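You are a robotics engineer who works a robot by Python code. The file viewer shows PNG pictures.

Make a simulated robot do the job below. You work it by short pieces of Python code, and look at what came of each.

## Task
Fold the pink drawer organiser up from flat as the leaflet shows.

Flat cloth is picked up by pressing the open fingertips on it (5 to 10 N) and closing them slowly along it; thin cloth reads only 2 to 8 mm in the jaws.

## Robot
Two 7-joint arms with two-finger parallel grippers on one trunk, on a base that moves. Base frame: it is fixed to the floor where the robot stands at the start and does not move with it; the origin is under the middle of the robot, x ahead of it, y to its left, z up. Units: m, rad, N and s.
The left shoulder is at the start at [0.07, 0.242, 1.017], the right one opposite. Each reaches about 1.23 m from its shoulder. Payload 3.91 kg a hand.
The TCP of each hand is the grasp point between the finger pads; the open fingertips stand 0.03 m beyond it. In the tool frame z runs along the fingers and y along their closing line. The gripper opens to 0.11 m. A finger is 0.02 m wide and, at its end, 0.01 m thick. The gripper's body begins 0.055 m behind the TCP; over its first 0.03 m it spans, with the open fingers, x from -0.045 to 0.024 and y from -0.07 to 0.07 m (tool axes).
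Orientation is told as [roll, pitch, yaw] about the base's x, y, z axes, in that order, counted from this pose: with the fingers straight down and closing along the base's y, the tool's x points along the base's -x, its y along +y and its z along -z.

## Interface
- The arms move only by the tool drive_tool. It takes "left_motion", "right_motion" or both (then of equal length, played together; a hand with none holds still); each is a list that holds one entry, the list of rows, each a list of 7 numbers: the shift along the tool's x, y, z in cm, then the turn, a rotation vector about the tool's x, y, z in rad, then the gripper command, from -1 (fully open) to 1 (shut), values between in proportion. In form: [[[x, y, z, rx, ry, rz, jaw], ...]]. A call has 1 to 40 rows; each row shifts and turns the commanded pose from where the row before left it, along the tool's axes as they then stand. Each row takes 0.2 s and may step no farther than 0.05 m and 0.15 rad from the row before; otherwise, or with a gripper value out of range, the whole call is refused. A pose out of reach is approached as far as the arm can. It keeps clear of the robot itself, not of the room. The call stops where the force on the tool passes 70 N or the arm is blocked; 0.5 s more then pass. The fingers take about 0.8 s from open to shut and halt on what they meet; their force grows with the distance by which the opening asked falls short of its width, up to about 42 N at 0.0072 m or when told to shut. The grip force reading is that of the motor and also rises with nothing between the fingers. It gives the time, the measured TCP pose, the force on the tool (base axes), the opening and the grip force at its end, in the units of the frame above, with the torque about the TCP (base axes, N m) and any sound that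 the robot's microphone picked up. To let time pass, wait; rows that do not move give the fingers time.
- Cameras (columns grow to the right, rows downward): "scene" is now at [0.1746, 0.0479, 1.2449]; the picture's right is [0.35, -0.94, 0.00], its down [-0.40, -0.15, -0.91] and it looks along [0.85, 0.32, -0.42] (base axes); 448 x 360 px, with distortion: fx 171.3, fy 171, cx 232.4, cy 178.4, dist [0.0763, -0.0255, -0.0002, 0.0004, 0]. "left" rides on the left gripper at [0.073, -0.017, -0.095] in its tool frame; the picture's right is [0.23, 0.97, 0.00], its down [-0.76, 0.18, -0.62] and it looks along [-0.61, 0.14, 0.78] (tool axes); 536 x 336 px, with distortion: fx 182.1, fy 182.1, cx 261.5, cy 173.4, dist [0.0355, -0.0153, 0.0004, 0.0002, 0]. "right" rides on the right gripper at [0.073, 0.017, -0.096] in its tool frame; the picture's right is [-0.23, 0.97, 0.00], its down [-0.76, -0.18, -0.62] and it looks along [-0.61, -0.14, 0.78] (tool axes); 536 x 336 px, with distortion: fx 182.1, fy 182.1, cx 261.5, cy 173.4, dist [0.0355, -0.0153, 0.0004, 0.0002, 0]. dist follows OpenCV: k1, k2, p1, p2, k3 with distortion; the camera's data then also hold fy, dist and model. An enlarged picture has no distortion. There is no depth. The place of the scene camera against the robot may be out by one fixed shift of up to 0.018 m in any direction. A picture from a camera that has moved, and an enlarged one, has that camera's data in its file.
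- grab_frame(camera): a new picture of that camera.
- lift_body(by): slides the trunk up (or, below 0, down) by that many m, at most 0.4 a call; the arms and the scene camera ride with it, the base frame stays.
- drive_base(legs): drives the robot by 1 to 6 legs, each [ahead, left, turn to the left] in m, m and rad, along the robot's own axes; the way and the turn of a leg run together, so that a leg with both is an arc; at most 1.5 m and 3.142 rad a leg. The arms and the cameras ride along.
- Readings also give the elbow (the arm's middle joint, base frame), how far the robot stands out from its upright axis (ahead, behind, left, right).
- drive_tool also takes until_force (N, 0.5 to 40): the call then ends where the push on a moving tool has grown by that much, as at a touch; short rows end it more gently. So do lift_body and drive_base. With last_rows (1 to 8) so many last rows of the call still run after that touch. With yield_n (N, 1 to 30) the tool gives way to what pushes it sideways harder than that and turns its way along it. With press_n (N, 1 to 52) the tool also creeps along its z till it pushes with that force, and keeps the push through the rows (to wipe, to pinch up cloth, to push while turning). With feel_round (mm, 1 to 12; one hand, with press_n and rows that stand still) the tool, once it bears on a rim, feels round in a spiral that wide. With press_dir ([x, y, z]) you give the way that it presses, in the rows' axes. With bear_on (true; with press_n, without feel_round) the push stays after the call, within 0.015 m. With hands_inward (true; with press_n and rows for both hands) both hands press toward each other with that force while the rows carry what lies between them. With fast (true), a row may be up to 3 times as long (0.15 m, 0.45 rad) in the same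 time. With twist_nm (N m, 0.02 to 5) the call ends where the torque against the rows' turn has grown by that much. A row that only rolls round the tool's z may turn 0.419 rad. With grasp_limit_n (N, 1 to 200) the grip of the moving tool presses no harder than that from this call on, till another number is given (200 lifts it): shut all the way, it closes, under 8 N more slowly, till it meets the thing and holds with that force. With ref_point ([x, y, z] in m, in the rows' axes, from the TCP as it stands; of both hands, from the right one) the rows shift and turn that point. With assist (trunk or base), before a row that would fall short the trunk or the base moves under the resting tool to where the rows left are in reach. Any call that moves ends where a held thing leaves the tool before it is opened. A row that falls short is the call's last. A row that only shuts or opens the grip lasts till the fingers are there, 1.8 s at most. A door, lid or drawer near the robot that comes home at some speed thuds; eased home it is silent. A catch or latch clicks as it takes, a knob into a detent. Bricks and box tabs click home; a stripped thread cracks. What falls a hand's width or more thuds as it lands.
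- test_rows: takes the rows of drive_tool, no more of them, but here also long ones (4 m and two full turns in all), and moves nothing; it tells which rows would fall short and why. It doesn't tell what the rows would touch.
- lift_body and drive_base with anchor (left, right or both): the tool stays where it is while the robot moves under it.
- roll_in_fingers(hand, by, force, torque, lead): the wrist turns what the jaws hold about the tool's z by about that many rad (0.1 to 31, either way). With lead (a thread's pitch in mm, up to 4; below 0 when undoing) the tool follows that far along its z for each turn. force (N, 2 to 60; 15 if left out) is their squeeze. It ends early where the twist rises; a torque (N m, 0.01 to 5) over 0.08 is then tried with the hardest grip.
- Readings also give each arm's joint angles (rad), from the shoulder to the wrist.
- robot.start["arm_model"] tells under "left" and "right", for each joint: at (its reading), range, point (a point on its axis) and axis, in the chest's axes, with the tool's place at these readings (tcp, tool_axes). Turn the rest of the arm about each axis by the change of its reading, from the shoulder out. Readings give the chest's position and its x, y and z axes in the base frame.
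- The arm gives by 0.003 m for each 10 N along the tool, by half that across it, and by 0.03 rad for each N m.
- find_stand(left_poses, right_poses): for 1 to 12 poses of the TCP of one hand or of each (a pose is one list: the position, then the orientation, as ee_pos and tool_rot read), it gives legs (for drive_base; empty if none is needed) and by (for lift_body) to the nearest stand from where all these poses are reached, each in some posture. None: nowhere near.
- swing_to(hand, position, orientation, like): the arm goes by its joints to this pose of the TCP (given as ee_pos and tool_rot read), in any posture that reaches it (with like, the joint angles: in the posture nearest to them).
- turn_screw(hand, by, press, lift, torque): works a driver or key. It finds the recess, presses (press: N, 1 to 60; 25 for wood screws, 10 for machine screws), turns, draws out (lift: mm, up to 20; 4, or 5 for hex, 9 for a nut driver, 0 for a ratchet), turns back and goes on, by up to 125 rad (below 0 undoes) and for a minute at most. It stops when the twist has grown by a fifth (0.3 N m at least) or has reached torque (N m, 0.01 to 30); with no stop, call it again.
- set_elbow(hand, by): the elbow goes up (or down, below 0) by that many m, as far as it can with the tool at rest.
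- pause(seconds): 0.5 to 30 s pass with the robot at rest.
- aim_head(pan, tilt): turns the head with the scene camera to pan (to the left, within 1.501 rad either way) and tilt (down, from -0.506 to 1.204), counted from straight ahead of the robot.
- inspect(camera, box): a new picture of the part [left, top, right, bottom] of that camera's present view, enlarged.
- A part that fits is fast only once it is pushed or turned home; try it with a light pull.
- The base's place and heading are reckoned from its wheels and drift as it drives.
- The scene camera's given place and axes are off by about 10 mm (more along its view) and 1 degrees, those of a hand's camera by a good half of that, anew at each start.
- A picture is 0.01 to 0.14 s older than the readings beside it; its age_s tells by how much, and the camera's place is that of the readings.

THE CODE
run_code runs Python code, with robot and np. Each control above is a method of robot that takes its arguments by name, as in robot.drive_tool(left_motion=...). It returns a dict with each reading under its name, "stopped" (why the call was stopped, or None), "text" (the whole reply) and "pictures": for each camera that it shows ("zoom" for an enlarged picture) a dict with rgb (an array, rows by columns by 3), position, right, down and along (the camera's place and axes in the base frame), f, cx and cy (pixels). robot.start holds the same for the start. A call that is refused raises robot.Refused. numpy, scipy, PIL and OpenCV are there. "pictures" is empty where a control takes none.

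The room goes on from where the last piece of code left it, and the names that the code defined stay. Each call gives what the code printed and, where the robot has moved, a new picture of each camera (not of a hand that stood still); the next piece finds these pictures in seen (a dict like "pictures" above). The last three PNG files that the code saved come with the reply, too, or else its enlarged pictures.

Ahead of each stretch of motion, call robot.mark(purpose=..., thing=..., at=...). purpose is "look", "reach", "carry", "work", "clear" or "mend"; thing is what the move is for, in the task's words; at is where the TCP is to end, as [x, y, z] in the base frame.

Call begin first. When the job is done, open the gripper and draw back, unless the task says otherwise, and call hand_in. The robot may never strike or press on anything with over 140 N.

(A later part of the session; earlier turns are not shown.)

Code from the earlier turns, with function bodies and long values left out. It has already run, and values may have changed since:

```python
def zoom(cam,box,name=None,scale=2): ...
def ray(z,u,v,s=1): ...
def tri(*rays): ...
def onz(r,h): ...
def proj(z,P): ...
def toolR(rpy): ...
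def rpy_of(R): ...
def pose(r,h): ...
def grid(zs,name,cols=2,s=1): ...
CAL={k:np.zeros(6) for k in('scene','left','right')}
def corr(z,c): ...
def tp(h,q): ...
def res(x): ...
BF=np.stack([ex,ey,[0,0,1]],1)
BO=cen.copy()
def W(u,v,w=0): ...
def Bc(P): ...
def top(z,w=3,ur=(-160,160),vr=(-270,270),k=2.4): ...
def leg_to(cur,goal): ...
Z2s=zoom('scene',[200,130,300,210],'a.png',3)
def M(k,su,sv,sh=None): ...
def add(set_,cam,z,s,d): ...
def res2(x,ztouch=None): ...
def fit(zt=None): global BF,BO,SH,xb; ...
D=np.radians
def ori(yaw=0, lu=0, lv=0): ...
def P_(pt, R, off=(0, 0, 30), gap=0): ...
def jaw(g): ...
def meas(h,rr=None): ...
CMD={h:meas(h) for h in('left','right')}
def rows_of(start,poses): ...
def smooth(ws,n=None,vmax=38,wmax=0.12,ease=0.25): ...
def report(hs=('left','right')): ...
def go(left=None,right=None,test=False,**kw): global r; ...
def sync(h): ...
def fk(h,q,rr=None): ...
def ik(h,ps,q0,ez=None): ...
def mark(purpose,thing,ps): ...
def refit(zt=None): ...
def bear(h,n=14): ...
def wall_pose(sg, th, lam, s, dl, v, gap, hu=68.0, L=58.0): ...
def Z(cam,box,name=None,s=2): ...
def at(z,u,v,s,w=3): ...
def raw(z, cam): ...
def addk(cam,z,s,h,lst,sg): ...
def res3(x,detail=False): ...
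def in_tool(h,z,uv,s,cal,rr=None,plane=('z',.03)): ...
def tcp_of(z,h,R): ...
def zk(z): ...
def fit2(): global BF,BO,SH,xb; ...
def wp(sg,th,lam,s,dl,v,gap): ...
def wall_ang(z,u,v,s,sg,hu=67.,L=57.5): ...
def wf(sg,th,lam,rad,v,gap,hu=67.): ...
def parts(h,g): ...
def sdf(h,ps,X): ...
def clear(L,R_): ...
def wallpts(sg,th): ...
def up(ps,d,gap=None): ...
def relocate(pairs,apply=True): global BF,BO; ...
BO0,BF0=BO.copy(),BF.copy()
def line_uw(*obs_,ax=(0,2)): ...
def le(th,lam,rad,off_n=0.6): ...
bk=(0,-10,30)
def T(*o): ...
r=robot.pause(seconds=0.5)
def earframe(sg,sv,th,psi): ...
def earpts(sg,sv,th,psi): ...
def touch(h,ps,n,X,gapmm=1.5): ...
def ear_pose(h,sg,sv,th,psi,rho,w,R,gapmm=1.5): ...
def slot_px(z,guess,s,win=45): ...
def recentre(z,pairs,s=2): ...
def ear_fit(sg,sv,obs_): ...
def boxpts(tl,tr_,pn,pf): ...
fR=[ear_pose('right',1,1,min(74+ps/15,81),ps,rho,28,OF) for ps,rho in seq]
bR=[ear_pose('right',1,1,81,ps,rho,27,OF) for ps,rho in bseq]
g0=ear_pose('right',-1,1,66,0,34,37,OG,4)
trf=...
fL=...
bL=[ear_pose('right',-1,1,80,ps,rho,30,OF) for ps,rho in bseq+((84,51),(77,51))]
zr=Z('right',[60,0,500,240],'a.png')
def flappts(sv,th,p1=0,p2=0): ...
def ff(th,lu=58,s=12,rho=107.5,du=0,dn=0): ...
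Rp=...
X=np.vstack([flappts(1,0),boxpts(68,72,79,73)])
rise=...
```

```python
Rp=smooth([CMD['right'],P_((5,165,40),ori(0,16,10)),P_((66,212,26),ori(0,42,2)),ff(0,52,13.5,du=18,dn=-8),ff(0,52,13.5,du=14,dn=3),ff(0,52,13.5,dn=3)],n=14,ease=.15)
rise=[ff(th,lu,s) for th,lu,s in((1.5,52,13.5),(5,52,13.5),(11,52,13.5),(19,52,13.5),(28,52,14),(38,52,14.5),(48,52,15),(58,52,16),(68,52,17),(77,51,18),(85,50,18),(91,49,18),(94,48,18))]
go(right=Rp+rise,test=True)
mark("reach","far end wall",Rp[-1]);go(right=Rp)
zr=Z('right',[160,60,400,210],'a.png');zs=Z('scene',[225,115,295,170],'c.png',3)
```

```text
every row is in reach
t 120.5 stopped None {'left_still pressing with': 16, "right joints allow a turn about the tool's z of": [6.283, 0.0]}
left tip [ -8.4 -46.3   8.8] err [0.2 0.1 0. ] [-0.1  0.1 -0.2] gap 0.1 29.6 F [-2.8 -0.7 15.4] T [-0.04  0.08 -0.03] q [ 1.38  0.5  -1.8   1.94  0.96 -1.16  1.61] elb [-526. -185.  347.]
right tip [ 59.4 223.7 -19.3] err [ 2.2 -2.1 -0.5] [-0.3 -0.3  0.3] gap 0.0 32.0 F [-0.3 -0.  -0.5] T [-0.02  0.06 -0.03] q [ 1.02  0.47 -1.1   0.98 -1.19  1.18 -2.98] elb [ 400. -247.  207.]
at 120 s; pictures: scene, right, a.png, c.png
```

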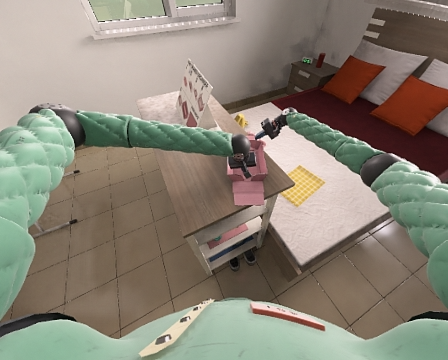

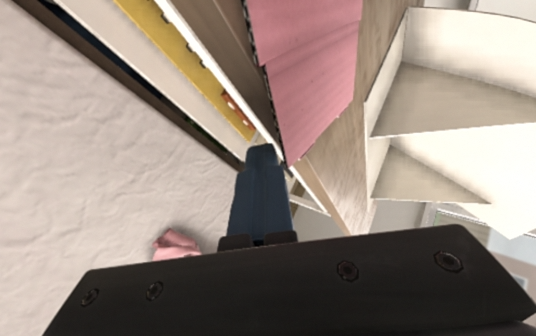

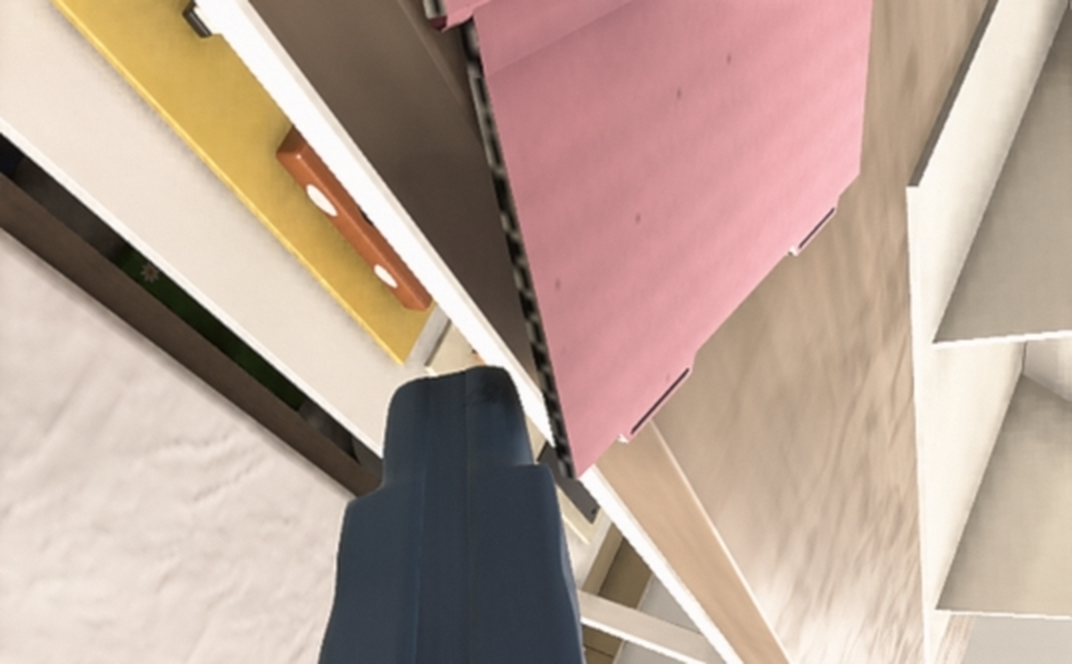

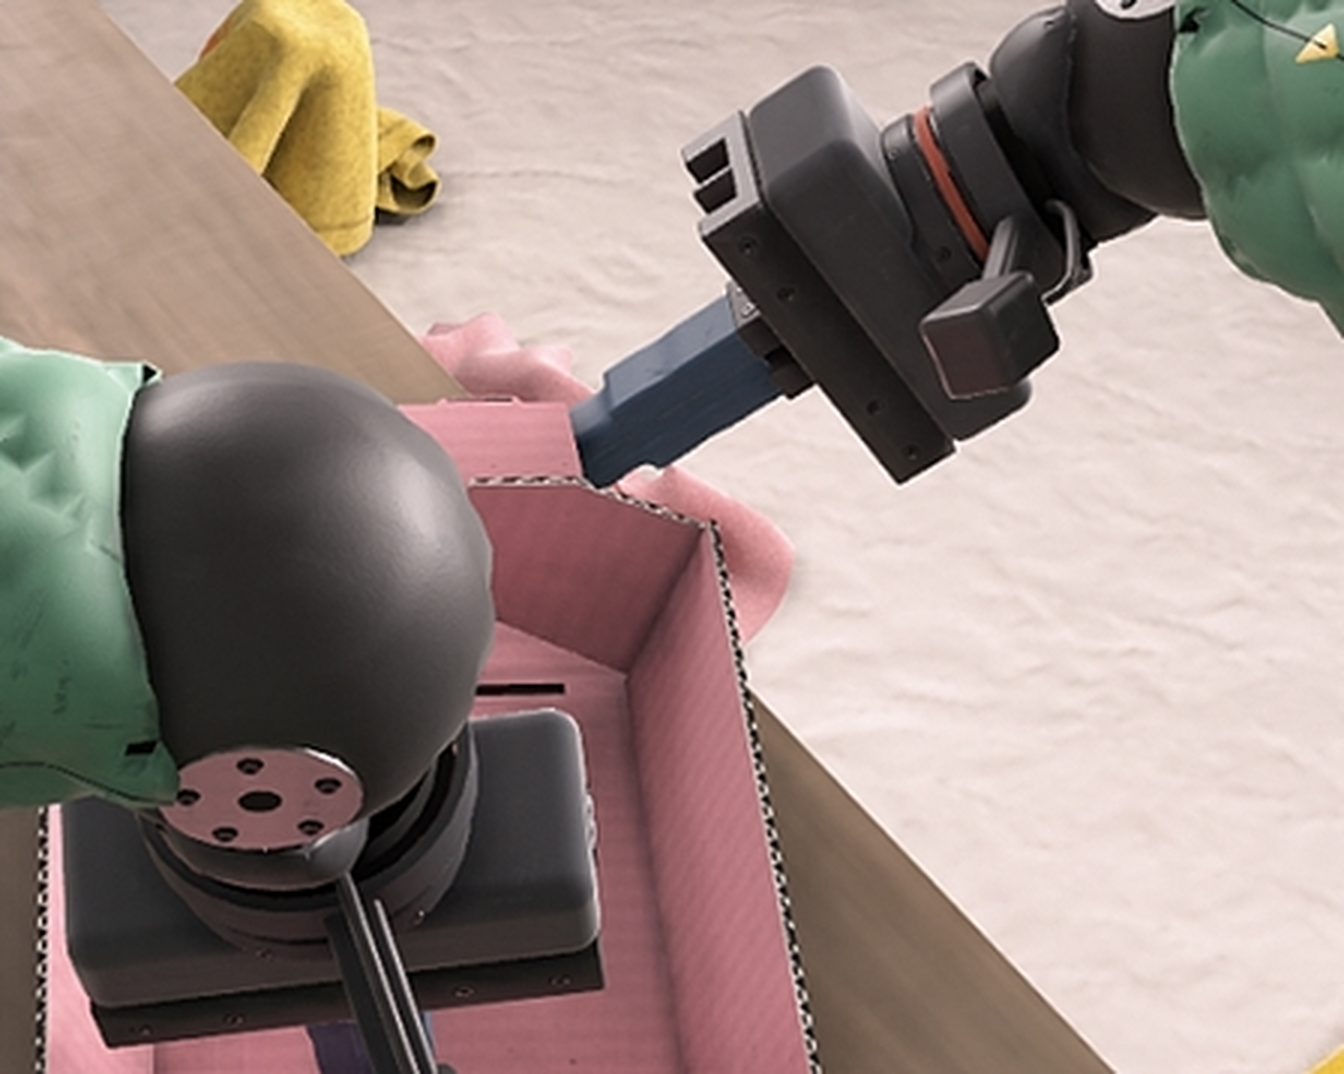

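```python
CMD['right']=up(CMD['right'],(1.5,-1.5,0))
mark("work","fold up the far end wall",rise[-1]);go(right=rise+[rise[-1]]*2)
zr=Z('right',[160,0,536,240],'a.png');zs=Z('scene',[215,100,305,180],'c.png',3)
```

```text
t 124.7 stopped None {'left_mean force': [-3.39, 0.03, 15.55], 'left_still pressing with': 16, 'right_mean force': [0.16, 1.42, -0.01], "right joints allow a turn about the tool's z of": [6.283, -0.349]}
left tip [ -8.5 -46.3   8.8] err [0.2 0.1 0. ] [-0.1  0.1 -0.2] gap 0.1 30.2 F [-3.2 -0.7 15.5] T [-0.03  0.07  0.02] q [ 1.38  0.5  -1.8   1.94  0.96 -1.16  1.61] elb [-526. -185.  347.]
right tip [ 52.2 113.8  90.2] err [-2.6  1.3  0.3] [-0.1 -0.   0. ] gap 0.0 32.6 F [0.4 2.3 1.1] T [ 0.05 -0.   -0.04] q [ 1.04  0.71 -1.15  1.51 -1.28  1.09 -2.61] elb [ 509. -299.  246.]
at 125 s; pictures: scene, right, a.png, c.png
```

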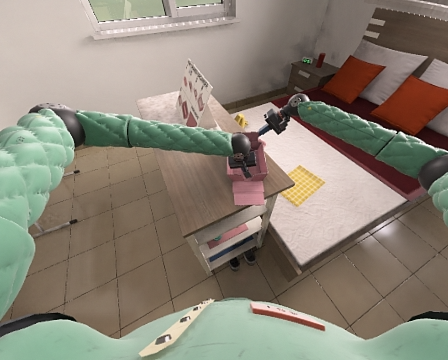

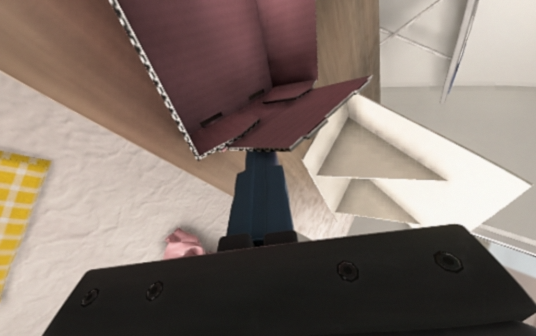

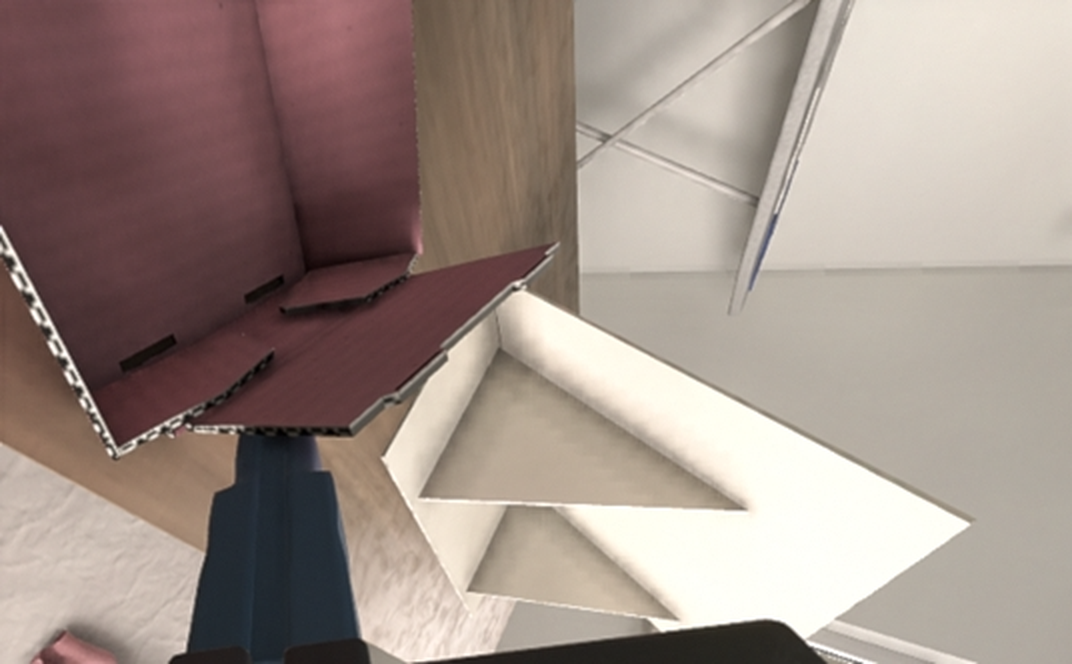

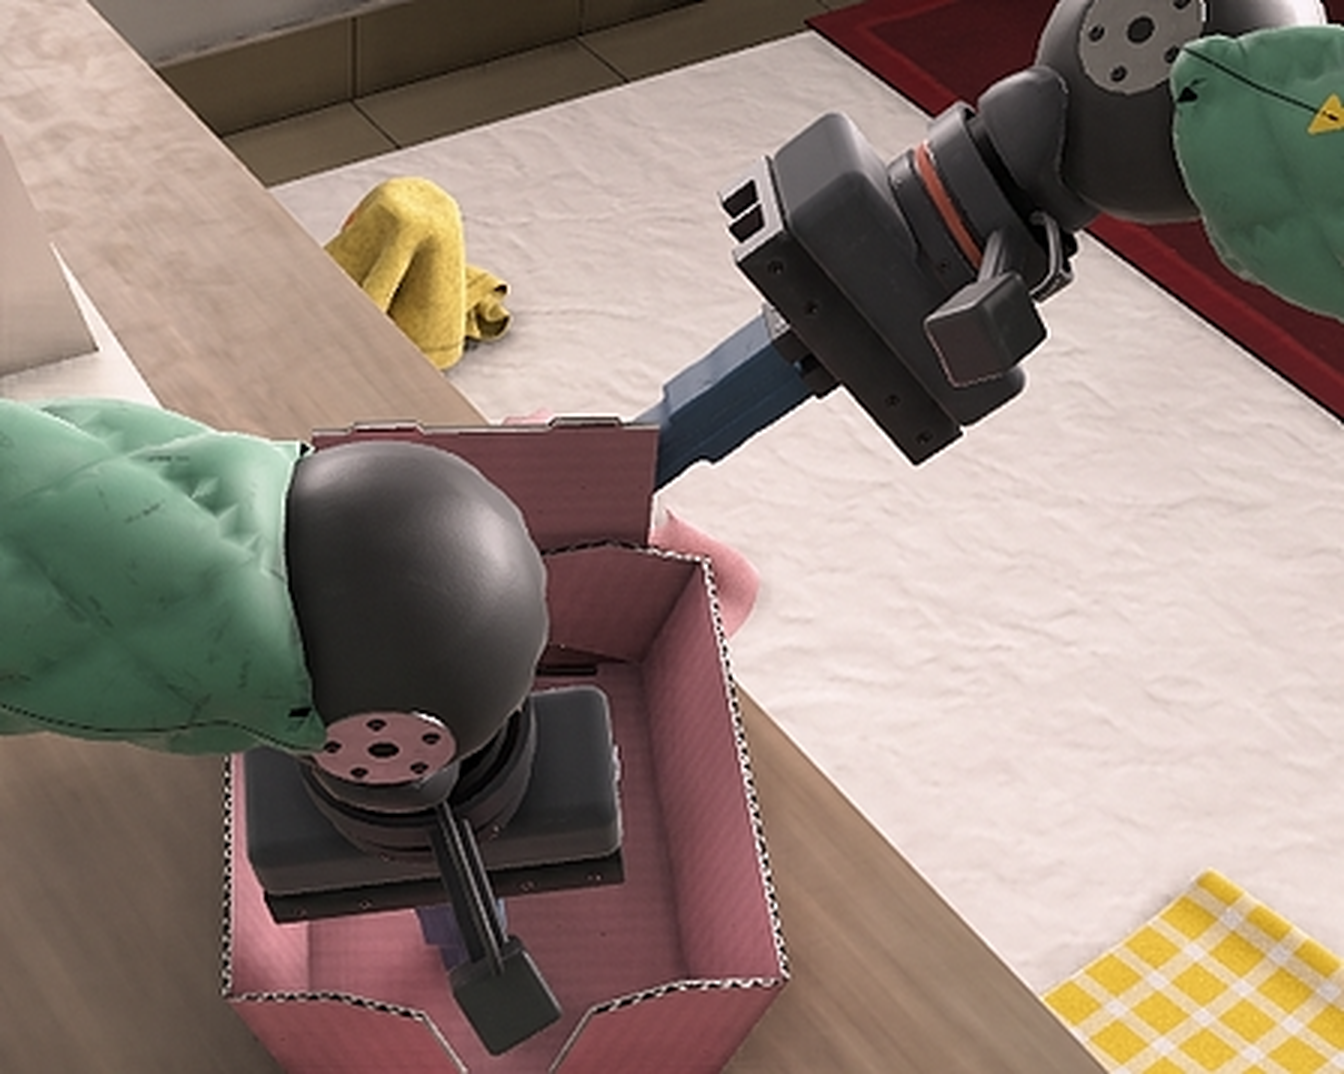

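```python
def toCur(p): return Bc(BO0+BF0@np.array(p,float)/1000)
zs=Z('scene',[205,140,295,215],'b.png',3)
print('table near edge',at(zs,877,820,3,0.5),at(zs,345,1072,3,0.5))
rel=[ff(th,lu,s) for th,lu,s in((89,48,18),(80,47,18),(70,46,18),(61,45,17),(54,44,15))]
HR=ori(0,12,0)
Rp=rel+smooth([rel[-1],ff(53,42,14,du=20,dn=1),P_((88,135,86),ori(0,32)),P_((50,70,80),ori(0,18)),P_((14,42,55),HR),P_((20,40,10),HR,bk)],n=14,ease=.12)
def np_(th,lv,s,u=40,rho=125,dn=0,dv=0,gap=0):
    t=D(th);return P_(np.array([u,-108.5+dv,2])+rho*np.array([0,-np.cos(t),np.sin(t)])+(1.5+dn)*np.array([0,-np.sin(t),-np.cos(t)]),ori(90,0,-lv),(0,-10-gap/2,30-s),gap)
m=meas('left');Lc=(m[0]+[0.5,0,-5.5],m[1],0);L1=up(Lc,(0,0,11))
Lp=[up(Lc,(0,0,4))]+smooth([L1,P_((-6,-60,74),ori(12,-8,-19)),P_((10,-140,88),ori(45,-3,-30)),P_((36,-232,30),ori(85,0,-48)),np_(0,52,16,dv=-20,dn=-6),np_(0,52,16,dv=-16,dn=3),np_(0,52,16,dn=3)],n=22,ease=.12)
Rp2=Rp[5:]+[Rp[-1]]*(len(Lp)-len(Rp)+5)
X=np.vstack([flappts(1,55),flappts(-1,0),boxpts(67,72,79,73)])
print([round(sdf('right',a,X).min()) for a in Rp2],[round(sdf('left',a,X).min()) for a in Lp],[clear(a,b) for a,b in zip(Lp,Rp2)],sep='\n')
print(max(np.linalg.norm(x_[3:6]) for x_ in rows_of(Lc,Lp)),max(np.linalg.norm(x_[:3]) for x_ in rows_of(Lc,Lp)))
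```

```text
table near edge [  66.  -194.     0.5] [ -91.2 -273.1    0.5]
[8, 16, 14, 20, 29, 24, 23, 29, 38, 51, 56, 54, 34, 26, 26, 26, 26, 26, 26, 26, 26, 26, 26]
[17, 28, 42, 48, 45, 39, 32, 29, 27, 31, 37, 43, 49, 55, 63, 55, 46, 35, 23, 13, 12, 8, 3]
[159, 163, 149, 129, 115, 100, 82, 66, 55, 46, 50, 67, 87, 103, 117, 132, 147, 163, 180, 200, 215, 205, 198]
0.09108432215703502 2.9323852134689594
at 125 s; pictures: b.png
```

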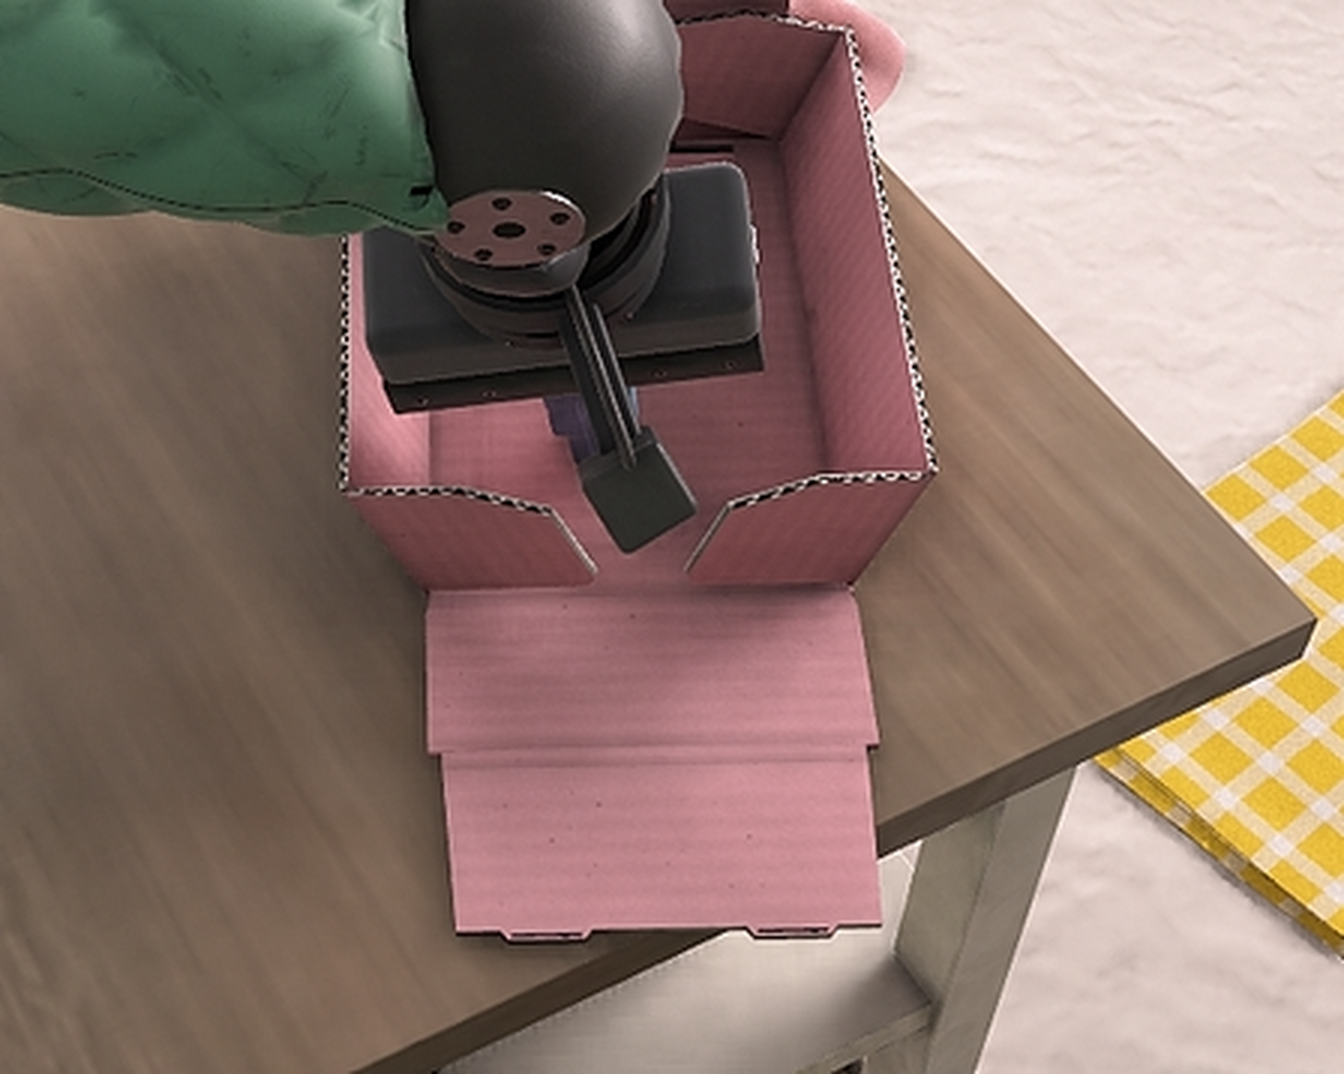

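```python
mark("clear","far end wall",Rp[5]);go(right=Rp[:6])
zr=Z('right',[160,0,536,240],'a.png')
Rp2=Rp[6:]+[Rp[-1]]*(len(Lp)-len(Rp)+6)
CMD['left']=Lc
go(Lp,Rp2,test=True)
```

```text
t 126.4 stopped None {'left_still pressing with': 16, "right joints allow a turn about the tool's z of": [6.283, -0.175]}
left tip [ -8.4 -46.3   8.8] err [0.3 0.1 0. ] [-0.1  0.1 -0.2] gap 0.1 30.0 F [-2.6 -0.7 15.3] T [-0.03  0.07  0.  ] q [ 1.38  0.5  -1.8   1.94  0.96 -1.16  1.61] elb [-526. -185.  347.]
right tip [ 65.2 186.3  69.4] err [-1.   2.2 -0.6] [-0.3  0.2  0.3] gap 0.0 32.7 F [ 0.6 -0.1  1.1] T [ 0.01 -0.01  0.03] q [ 1.1   0.6  -1.17  1.27 -1.3   1.19 -2.7 ] elb [ 459. -260.  255.]
every row is in reach
at 126 s; pictures: scene, right, a.png
```

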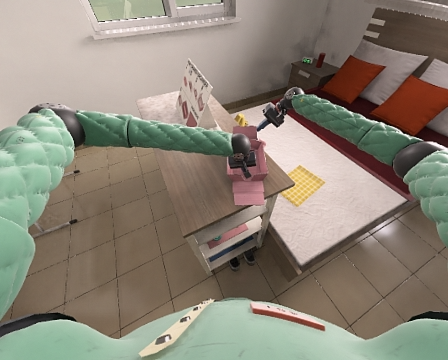

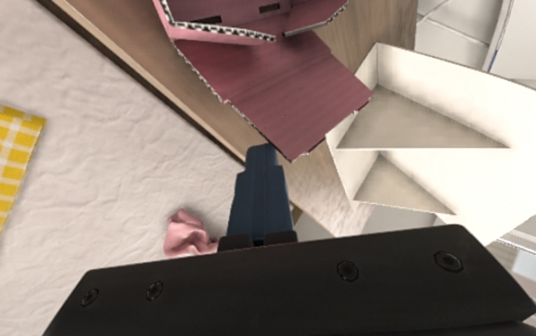

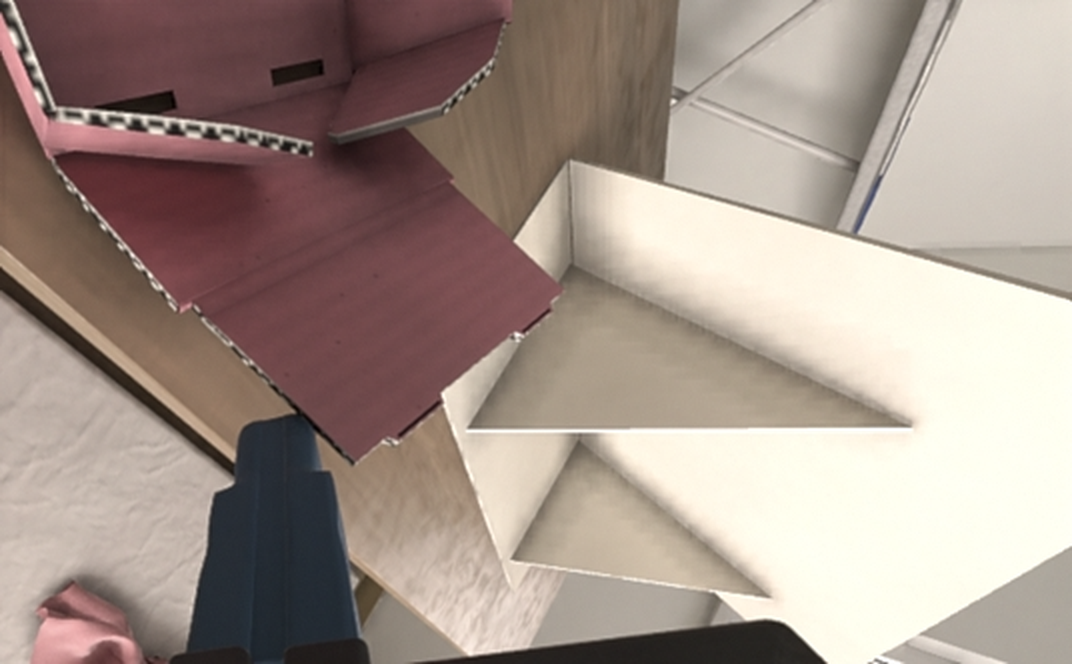

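```python
mark("reach","near end wall, and the floor to hold",Lp[-1]);go(Lp,Rp2)
tg=P_((20,40,-1),HR,bk);mark("work","hold down the floor of the pink drawer organiser",tg)
go(right=smooth([CMD['right'],tg],n=5,ease=0),until_force=3)
bear('right',14)
zl=Z('left',[60,20,460,220],'a.png');zs=Z('scene',[205,115,300,215],'b.png',3)
```

```text
t 131.1 stopped stopped in row 22 (left hand): the arm was blocked (forearm on something outside); the commanded pose is now the measured one {"left joints allow a turn about the tool's z of": [4.538, -0.698], "right joints allow a turn about the tool's z of": [5.236, -0.873], 'the left forearm leant on something, up to 63 N': '', 'stops so far': 1, 'stopped in row 22 (left hand)': 'the arm was blocked (forearm on something outside); the commanded pose is now the measured one'}
left tip [  39.  -243.8   -1.3] err [ -0.8 -16.2  19.6] [-1.7  1.2 -0.5] gap 0.1 29.8 F [0.2 0.2 0.5] T [-0.   -0.03  0.01] q [ 0.64  0.33 -1.52  2.23 -0.25 -1.89  3.01] elb [-445. -355.   33.]
right tip [ 7.2 39.8 12.7] err [-2.9 -0.1  0.6] [-0.2  0.2  0.1] gap 0.0 32.5 F [-0.   0.1  0.1] T [-0.02 -0.   -0.03] q [ 1.2   0.61 -1.47  1.68 -1.78  1.3  -2.12] elb [ 468. -248.  288.]
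t 132.6 stopped stopped in row 5 (right hand): the force on the tool changed by as much as was asked; the commanded pose now lies on the row's line, as far along as the tool got {"right joints allow a turn about the tool's z of": [5.236, -0.873], 'the left forearm leant on something, up to 5 N': '', 'stops so far': 1, 'stopped in row 5 (right hand)': "the force on the tool changed by as much as was asked; the commanded pose now lies on the row's line, as far along as the tool got"}
left tip [  39.1 -243.6   -1.1] err [ -0.7 -16.   19.8] [-1.7  1.2 -0.5] gap 0.1 29.6 F [0.2 0.6 0.4] T [0.02 0.01 0.  ] q [ 0.64  0.33 -1.52  2.23 -0.25 -1.89  3.01] elb [-447. -353.   33.]
right tip [ 7.8 40.6  7. ] err [-2.3  0.7  5.9] [-0.2  0.2  0.1] gap 0.0 32.8 F [-0.3 -0.1  1.2] T [0.02 0.01 0.02] q [ 1.2   0.61 -1.48  1.67 -1.78  1.3  -2.12] elb [ 468. -247.  287.]
t 133.3 stopped None {'left_mean force': [0.36, 0.12, 0.37], 'right_mean force': [1.04, -0.67, 8.21], 'right_still pressing with': 14, "right joints allow a turn about the tool's z of": [5.236, -0.873], 'stops so far': 1}
left tip [  39.3 -244.2   -0.7] err [ -0.6 -16.7  20.1] [-1.6  1.1 -0.6] gap 0.1 30.5 F [-0.1 -0.7  0. ] T [-0.01  0.05 -0.01] q [ 0.64  0.33 -1.52  2.22 -0.25 -1.89  3.01] elb [-447. -353.   33.]
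right tip [ 8.2 41.1  4.9] err [ 0.4  0.5 -2.1] [ 0.1  0.1 -0.1] gap 0.0 32.2 F [ 0.9 -1.5 14.4] T [-0.02 -0.07  0.04] q [ 1.2   0.61 -1.48  1.67 -1.78  1.3  -2.12] elb [ 464. -247.  283.]
at 133 s; pictures: scene, right, left, a.png, b.png
```

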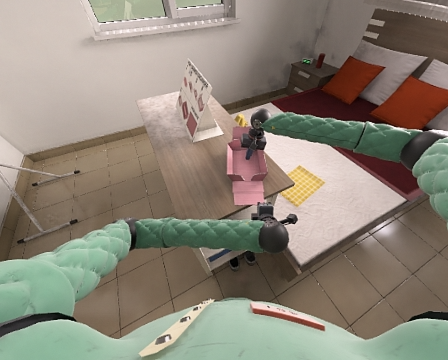

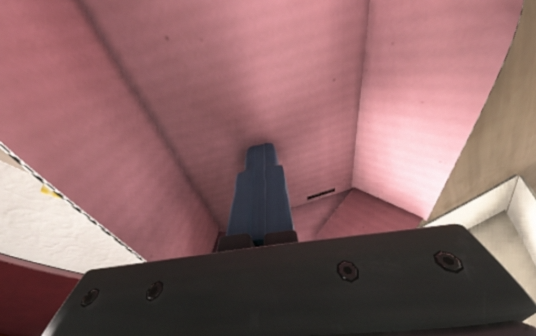

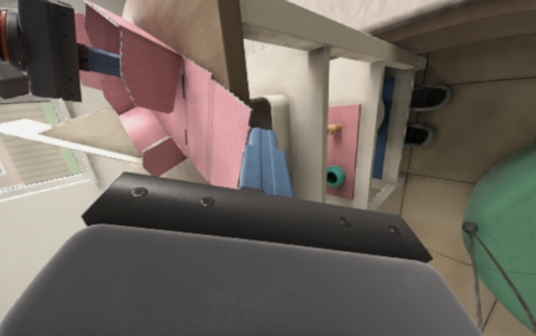

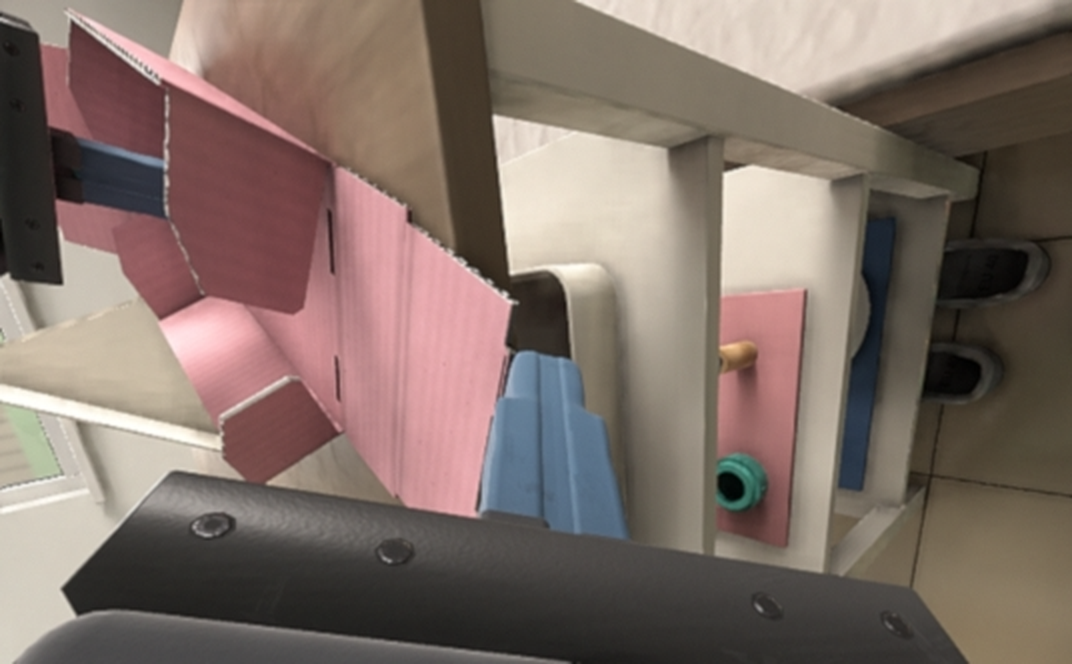

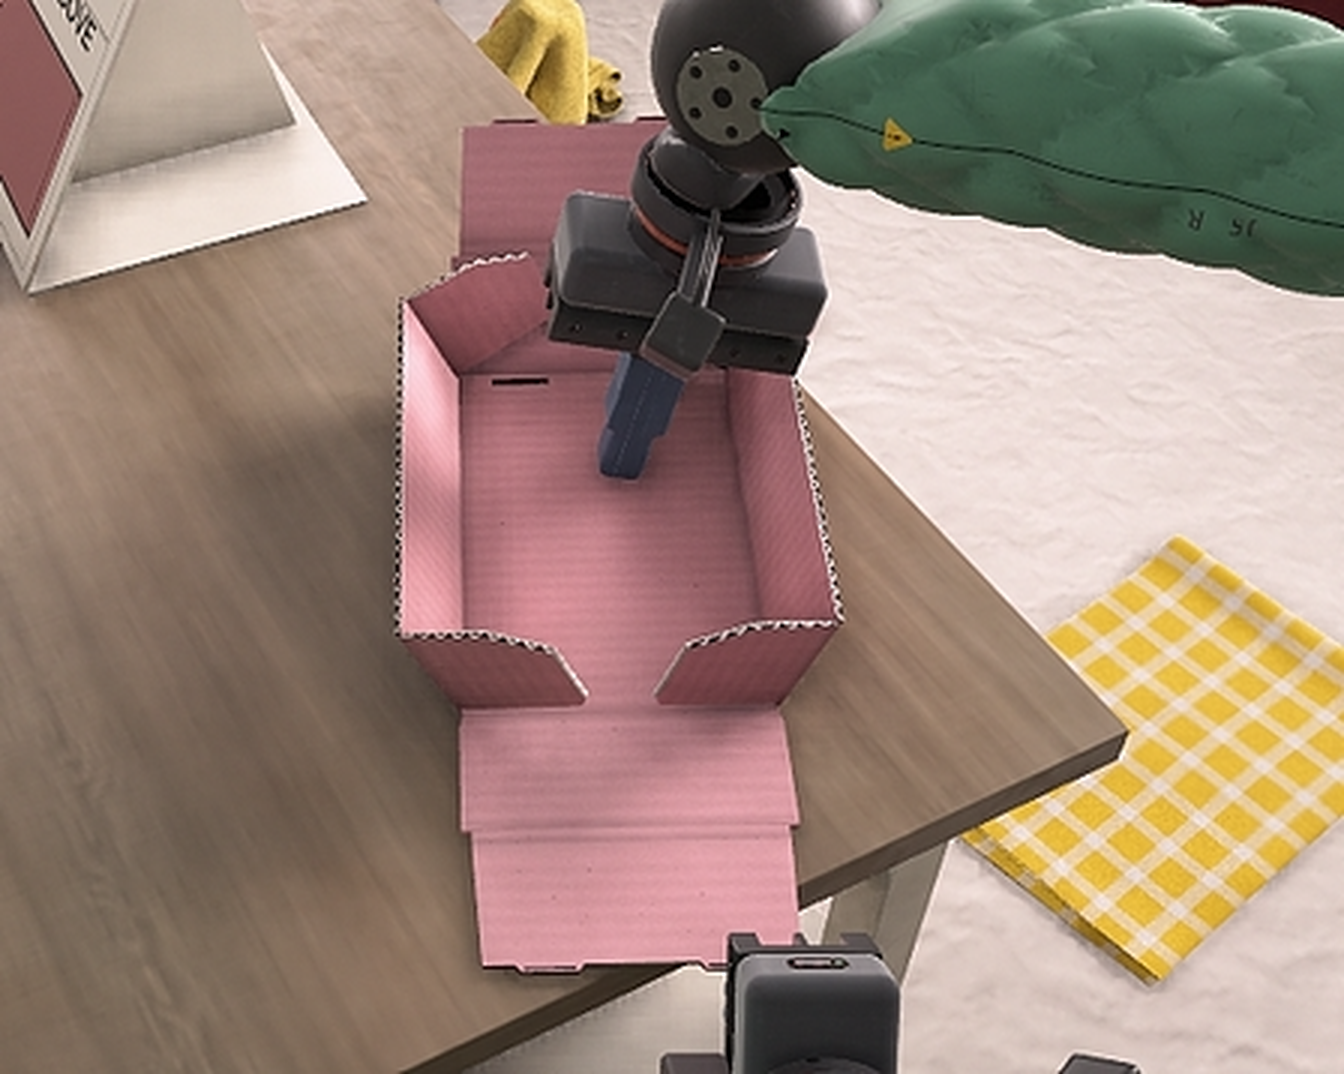

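```python
sync('left')
tg=P_((42,-252,16),ori(0,0,-50))
Lp=smooth([CMD['left'],P_((40,-249,14),ori(65,0,-51)),tg],n=15,ease=.1)
mark("mend","get the left forearm off the table",tg)
go(left=Lp)
if not r['stopped']:
    r=robot.set_elbow(hand='left',by=0.3);report()
```

```text
t 134.9 stopped stopped in row 5 (left hand): the arm was blocked; the commanded pose is now the measured one {"left joints allow a turn about the tool's z of": [4.712, -1.047], 'the left forearm leant on something, up to 63 N': '', 'hardest press of base, trunk or arm so far': '52 N', 'stops so far': 2, 'stopped in row 5 (left hand)': 'the arm was blocked; the commanded pose is now the measured one'}
left tip [  38.2 -246.5   12.9] err [-3.7  5.2 -3.5] [  0.9 -57.7  47.7] gap 0.1 30.3 F [-0.5 -0.6  0.9] T [ 0.01 -0.03  0.01] q [ 0.6   0.33 -1.48  2.25 -0.29 -1.89  2.7 ] elb [-443. -372.   19.]
right tip [ 9.3 40.3  6.7] err [ 1.  -0.7  1.8] [-0.1 -0.  -0. ] gap 0.0 32.6 F [-1.2 -2.8  6. ] T [-0.05  0.01  0.02] q [ 1.2   0.61 -1.48  1.66 -1.78  1.3  -2.13] elb [ 464. -247.  283.]
at 135 s; hardest press of base, trunk or arm so far: 52 N; pictures: scene, left
```

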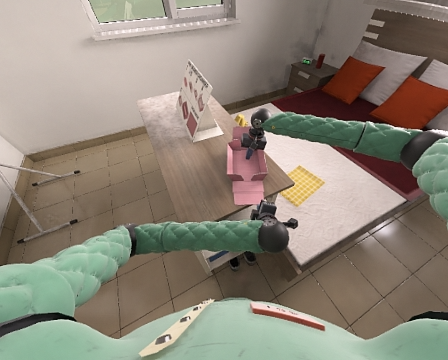

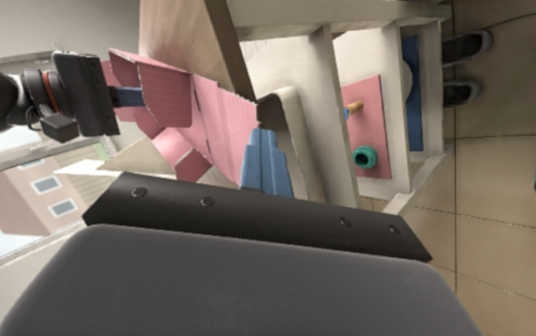

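```python
sync('left');qa=np.array(r['left_joint angles']);p0,R0_,J0=fk('left',qa);dfk=CMD['left'][0]-p0;print('fk offset',dfk)
TC=toCur((-261,-345,0));print('table corner',TC, Bc(onz(ray(corr(Z2s,CAL['scene']),1287,712,3),BO[2])))
def segdist(a,b,p): t=np.clip((p-a)@(b-a)/((b-a)@(b-a)),0,1);return np.linalg.norm(a+t*(b-a)-p),(a+t*(b-a)).round()
for nm,tg in (('yaw0',P_((45,-256,10),ori(0,0,-48))),('yaw-90',P_((40,-256,10),ori(-90,0,-48)))):
    qg,e=ik('left',up(tg,-dfk),np.array([1.4,.3,-1.9,2.2,.4,-1.5,2.0 if nm=='yaw0' else .5]),370);print(nm,qg,e)
    for t in np.linspace(0,1,11):
        p,R,J=fk('left',qa+(qg-qa)*t);print(round(t,1),(p+dfk+R@[0,0,30]).round(),J[3].round(),segdist(J[3],J[5],TC),segdist(J[4],J[5],TC)[0].round())
```

```text
fk offset [-1.3995  2.5694 -3.1486]
table corner [-251.8018 -353.8138    0.    ] [ 213.9336 -120.9643    0.    ]
yaw0 [ 1.4577  0.0743 -2.1863  2.2493  0.4726 -1.7859  2.3865] 3.3710604084624846e-05
0.0 [  38. -246.   13.] [-439. -370.   21.] (np.float64(77.749292730234), array([-274., -388.,   66.])) 54.0
0.1 [  63. -253.   21.] [-425. -334.   44.] (np.float64(84.7537045481858), array([-274., -363.,   81.])) 65.0
0.2 [  84. -261.   27.] [-411. -300.   70.] (np.float64(102.11395409942207), array([-269., -340.,  100.])) 88.0
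0.3 [  98. -269.   29.] [-397. -269.   99.] (np.float64(126.39443240731565), array([-259., -319.,  121.])) 117.0
0.4 [ 108. -276.   29.] [-384. -240.  131.] (np.float64(154.24716887191104), array([-243., -302.,  145.])) 148.0
0.5 [ 111. -282.   27.] [-370. -213.  166.] (np.float64(183.2516127139765), array([-222., -290.,  169.])) 179.0
0.6 [ 109. -284.   23.] [-357. -191.  203.] (np.float64(211.63304287961896), array([-198., -285.,  193.])) 209.0
0.7 [ 101. -283.   19.] [-343. -171.  243.] (np.float64(237.98286381115878), array([-170., -286.,  213.])) 236.0
0.8 [  87. -279.   14.] [-330. -155.  284.] (np.float64(261.1204474144598), array([-140., -292.,  228.])) 260.0
0.9 [  68. -269.   11.] [-317. -142.  326.] (np.float64(280.04243182183455), array([-110., -303.,  236.])) 280.0
1.0 [  45. -256.   10.] [-305. -134.  370.] (np.float64(293.9173478631492), array([ -81., -317.,  236.])) 294.0
yaw-90 [ 1.4579  0.0835 -2.1901  2.2569  0.4661 -1.786   0.8154] 3.085777373812507e-05
0.0 [  38. -246.   13.] [-439. -370.   21.] (np.float64(77.749292730234), array([-274., -388.,   66.])) 54.0
0.1 [  63. -253.   21.] [-426. -334.   44.] (np.float64(84.92339365368069), array([-274., -364.,   81.])) 65.0
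0.2 [  83. -261.   27.] [-412. -300.   70.] (np.float64(102.30327425255695), array([-269., -340.,  100.])) 88.0
0.3 [  97. -269.   29.] [-399. -269.   99.] (np.float64(126.45505472596558), array([-259., -320.,  122.])) 117.0
0.4 [ 105. -277.   29.] [-386. -240.  131.] (np.float64(154.06679613841797), array([-243., -303.,  145.])) 147.0
0.5 [ 108. -282.   27.] [-373. -214.  166.] (np.float64(182.74349747805684), array([-223., -292.,  169.])) 178.0
0.6 [ 106. -284.   23.] [-360. -191.  204.] (np.float64(210.7265293183083), array([-198., -286.,  192.])) 208.0
0.7 [  97. -283.   18.] [-347. -171.  243.] (np.float64(236.6197605175748), array([-171., -287.,  212.])) 235.0
0.8 [  83. -278.   14.] [-334. -155.  284.] (np.float64(259.254071278369), array([-142., -294.,  227.])) 258.0
0.9 [  64. -269.   11.] [-322. -142.  326.] (np.float64(277.6371279129268), array([-112., -305.,  235.])) 277.0
1.0 [  40. -256.   10.] [-310. -134.  370.] (np.float64(290.94727092950495), array([ -84., -320.,  235.])) 291.0
at 135 s; hardest press of base, trunk or arm so far: 52 N; pictures: none, as the robot has not moved
```

```python
tg=P_((42,-254,8),ori(-90,0,-45))
qg,e=ik('left',up(tg,-dfk),np.array([1.4,.2,-2.0,2.2,.4,-1.7,.8]),340);print(qg,e)
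mark("mend","get the left forearm off the table",tg)
r=robot.swing_to(hand='left',position=W(*tg[0]).tolist(),orientation=rpy_of(BF@tg[1]).tolist(),like=qg.tolist())
CMD['left']=tg;report()
zl=Z('left',[60,20,460,220],'a.png');zs=Z('scene',[205,115,300,215],'b.png',3)
```

```text
[ 1.3969  0.1403 -2.119   2.251   0.4604 -1.7772  0.7214] 4.909067525271018e-06
t 138.5 stopped None {'the left forearm leant on something, up to 32 N': '', 'hardest press of base, trunk or arm so far': '52 N', 'stops so far': 2}
left tip [  42.1 -253.5    7.7] err [ 0.2  0.6 -0.2] [-0.2  0.1  0.1] gap 0.1 30.4 F [-0.3 -0.1 -0.3] T [-0.01 -0.   -0.02] q [ 1.38  0.14 -2.1   2.26  0.45 -1.8   0.71] elb [-343. -144.  329.]
right tip [ 9.2 41.   5.8] err [ 0.9 -0.   0.9] [-0.1 -0.1  0. ] gap 0.0 32.1 F [ 0.4 -0.6  4.4] T [ 0.05 -0.03  0.  ] q [ 1.2   0.61 -1.48  1.67 -1.78  1.3  -2.12] elb [ 462. -247.  285.]
at 138 s; hardest press of base, trunk or arm so far: 52 N; pictures: scene, left, a.png, b.png
```

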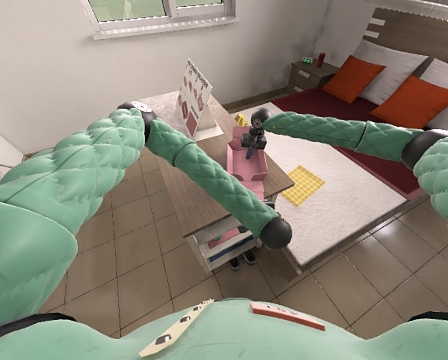

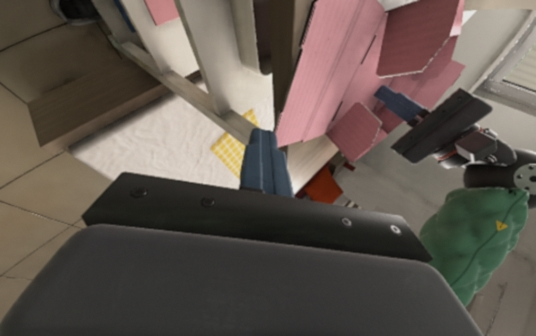

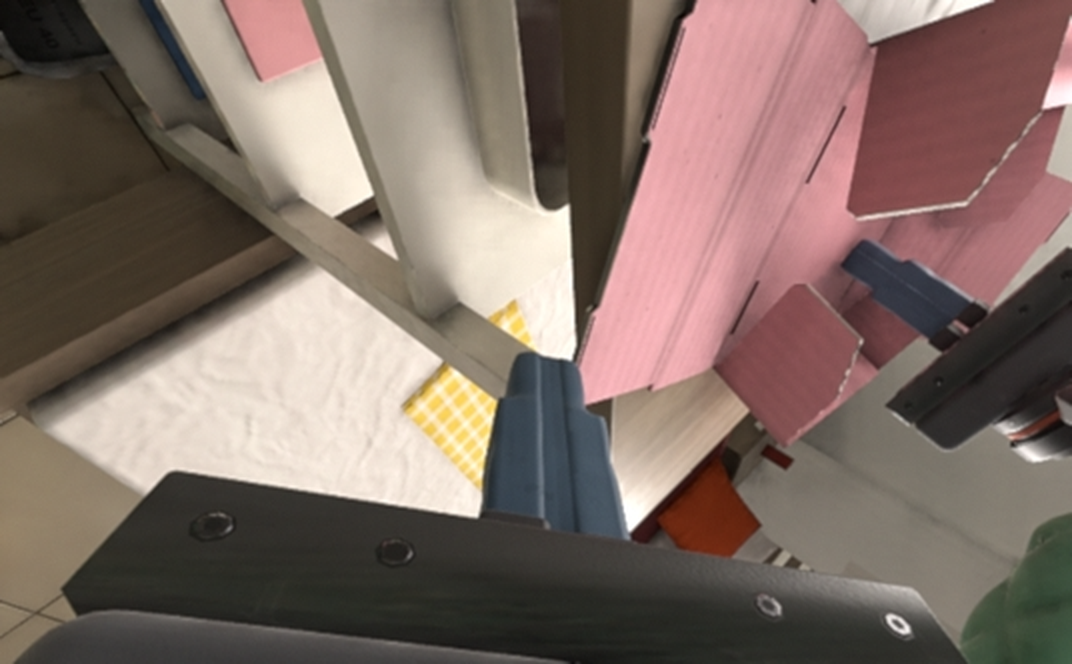

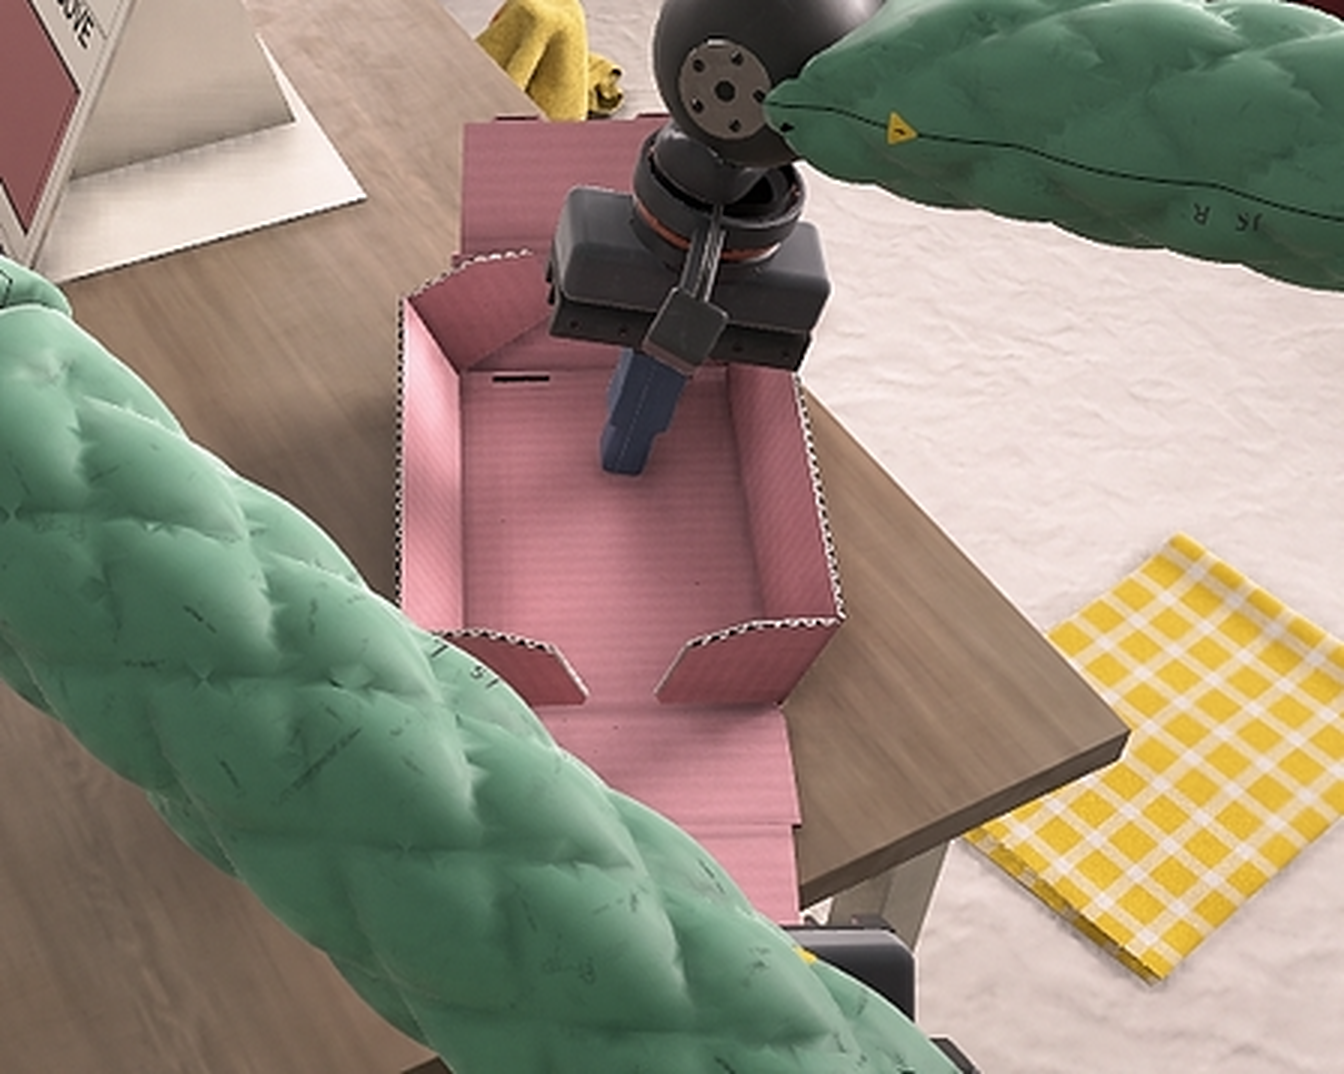

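```python
print(at(zs,521,379,3),at(zs,802,825,3),at(zl,587,403,2),at(zl,826,144,2))
def nf(th,lv,s,u=42,gap=0,rho=125,dn=0,dv=0):
    t=D(th);e=np.array([0,-np.cos(t),np.sin(t)]);base=np.array([u,-108.5+dv,2])+(1.5+dn)*np.array([0,-np.sin(t),-np.cos(t)]);R=ori(-90,0,-lv)
    return P_(base+rho*e,R,(0,10+gap/2,30-s),gap) if th+lv<=90 else P_(base+(rho-s)*e,R,(0,10+gap/2,30),gap)
mark("work","hold down the floor of the pink drawer organiser",meas('right'));bear('right',14)
Lp=smooth([CMD['left'],nf(0,45,18,dv=-14,dn=0),nf(0,45,18,dn=3)],n=5,ease=.2)
X=flappts(-1,0);print([round(sdf('left',a,X).min()) for a in Lp])
mark("reach","near end wall",Lp[-1]);go(left=Lp)
zl=Z('left',[160,60,400,200],'a.png')
```

```text
[-34.  101.6   3. ] [  70.1 -168.3    3. ] [  62.6 -214.5    3. ] [-35.7 -97.3   3. ]
t 139.0 stopped None {'left_mean force': [-0.22, -0.04, -0.3], 'right_mean force': [0.3, -1.13, 8.04], 'right_still pressing with': 14, "right joints allow a turn about the tool's z of": [5.236, -0.873], 'hardest press of base, trunk or arm so far': '52 N', 'stops so far': 2}
left tip [  41.8 -253.8    8.1] err [-0.1  0.2  0.2] [-0.2  0.1  0.1] gap 0.1 29.8 F [ 0.9 -0.6  0.1] T [ 0.01  0.   -0.01] q [ 1.38  0.14 -2.1   2.26  0.45 -1.8   0.71] elb [-343. -144.  329.]
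right tip [ 8.8 41.5  5.8] err [-0.4  0.4  0. ] [ 0.1  0.1 -0. ] gap 0.0 33.0 F [ 0.5  0.6 10.6] T [-0.02 -0.07 -0.01] q [ 1.2   0.61 -1.48  1.67 -1.78  1.3  -2.12] elb [ 462. -247.  285.]
[14, 11, 11, 7, 1]
t 140.4 stopped None {'right_still pressing with': 14, "left joints allow a turn about the tool's z of": [4.363, -4.014], 'hardest press of base, trunk or arm so far': '52 N', 'stops so far': 2}
left tip [  41.4 -227.6  -22.6] err [-0.6  0.3 -0.2] [-0.2  0.1  0.2] gap 0.1 29.7 F [ 0.5 -0.5  0. ] T [-0.05  0.   -0.01] q [ 1.36  0.16 -2.13  2.19  0.41 -1.73  0.68] elb [-360. -148.  318.]
right tip [ 8.8 41.6  5.7] err [-0.   0.1 -0.1] [-0.1 -0.1  0. ] gap 0.0 32.6 F [ 0.  -2.4 13.3] T [-0.06 -0.07 -0.02] q [ 1.2   0.61 -1.48  1.67 -1.78  1.3  -2.12] elb [ 465. -248.  283.]
at 140 s; hardest press of base, trunk or arm so far: 52 N; pictures: scene, left, a.png
```

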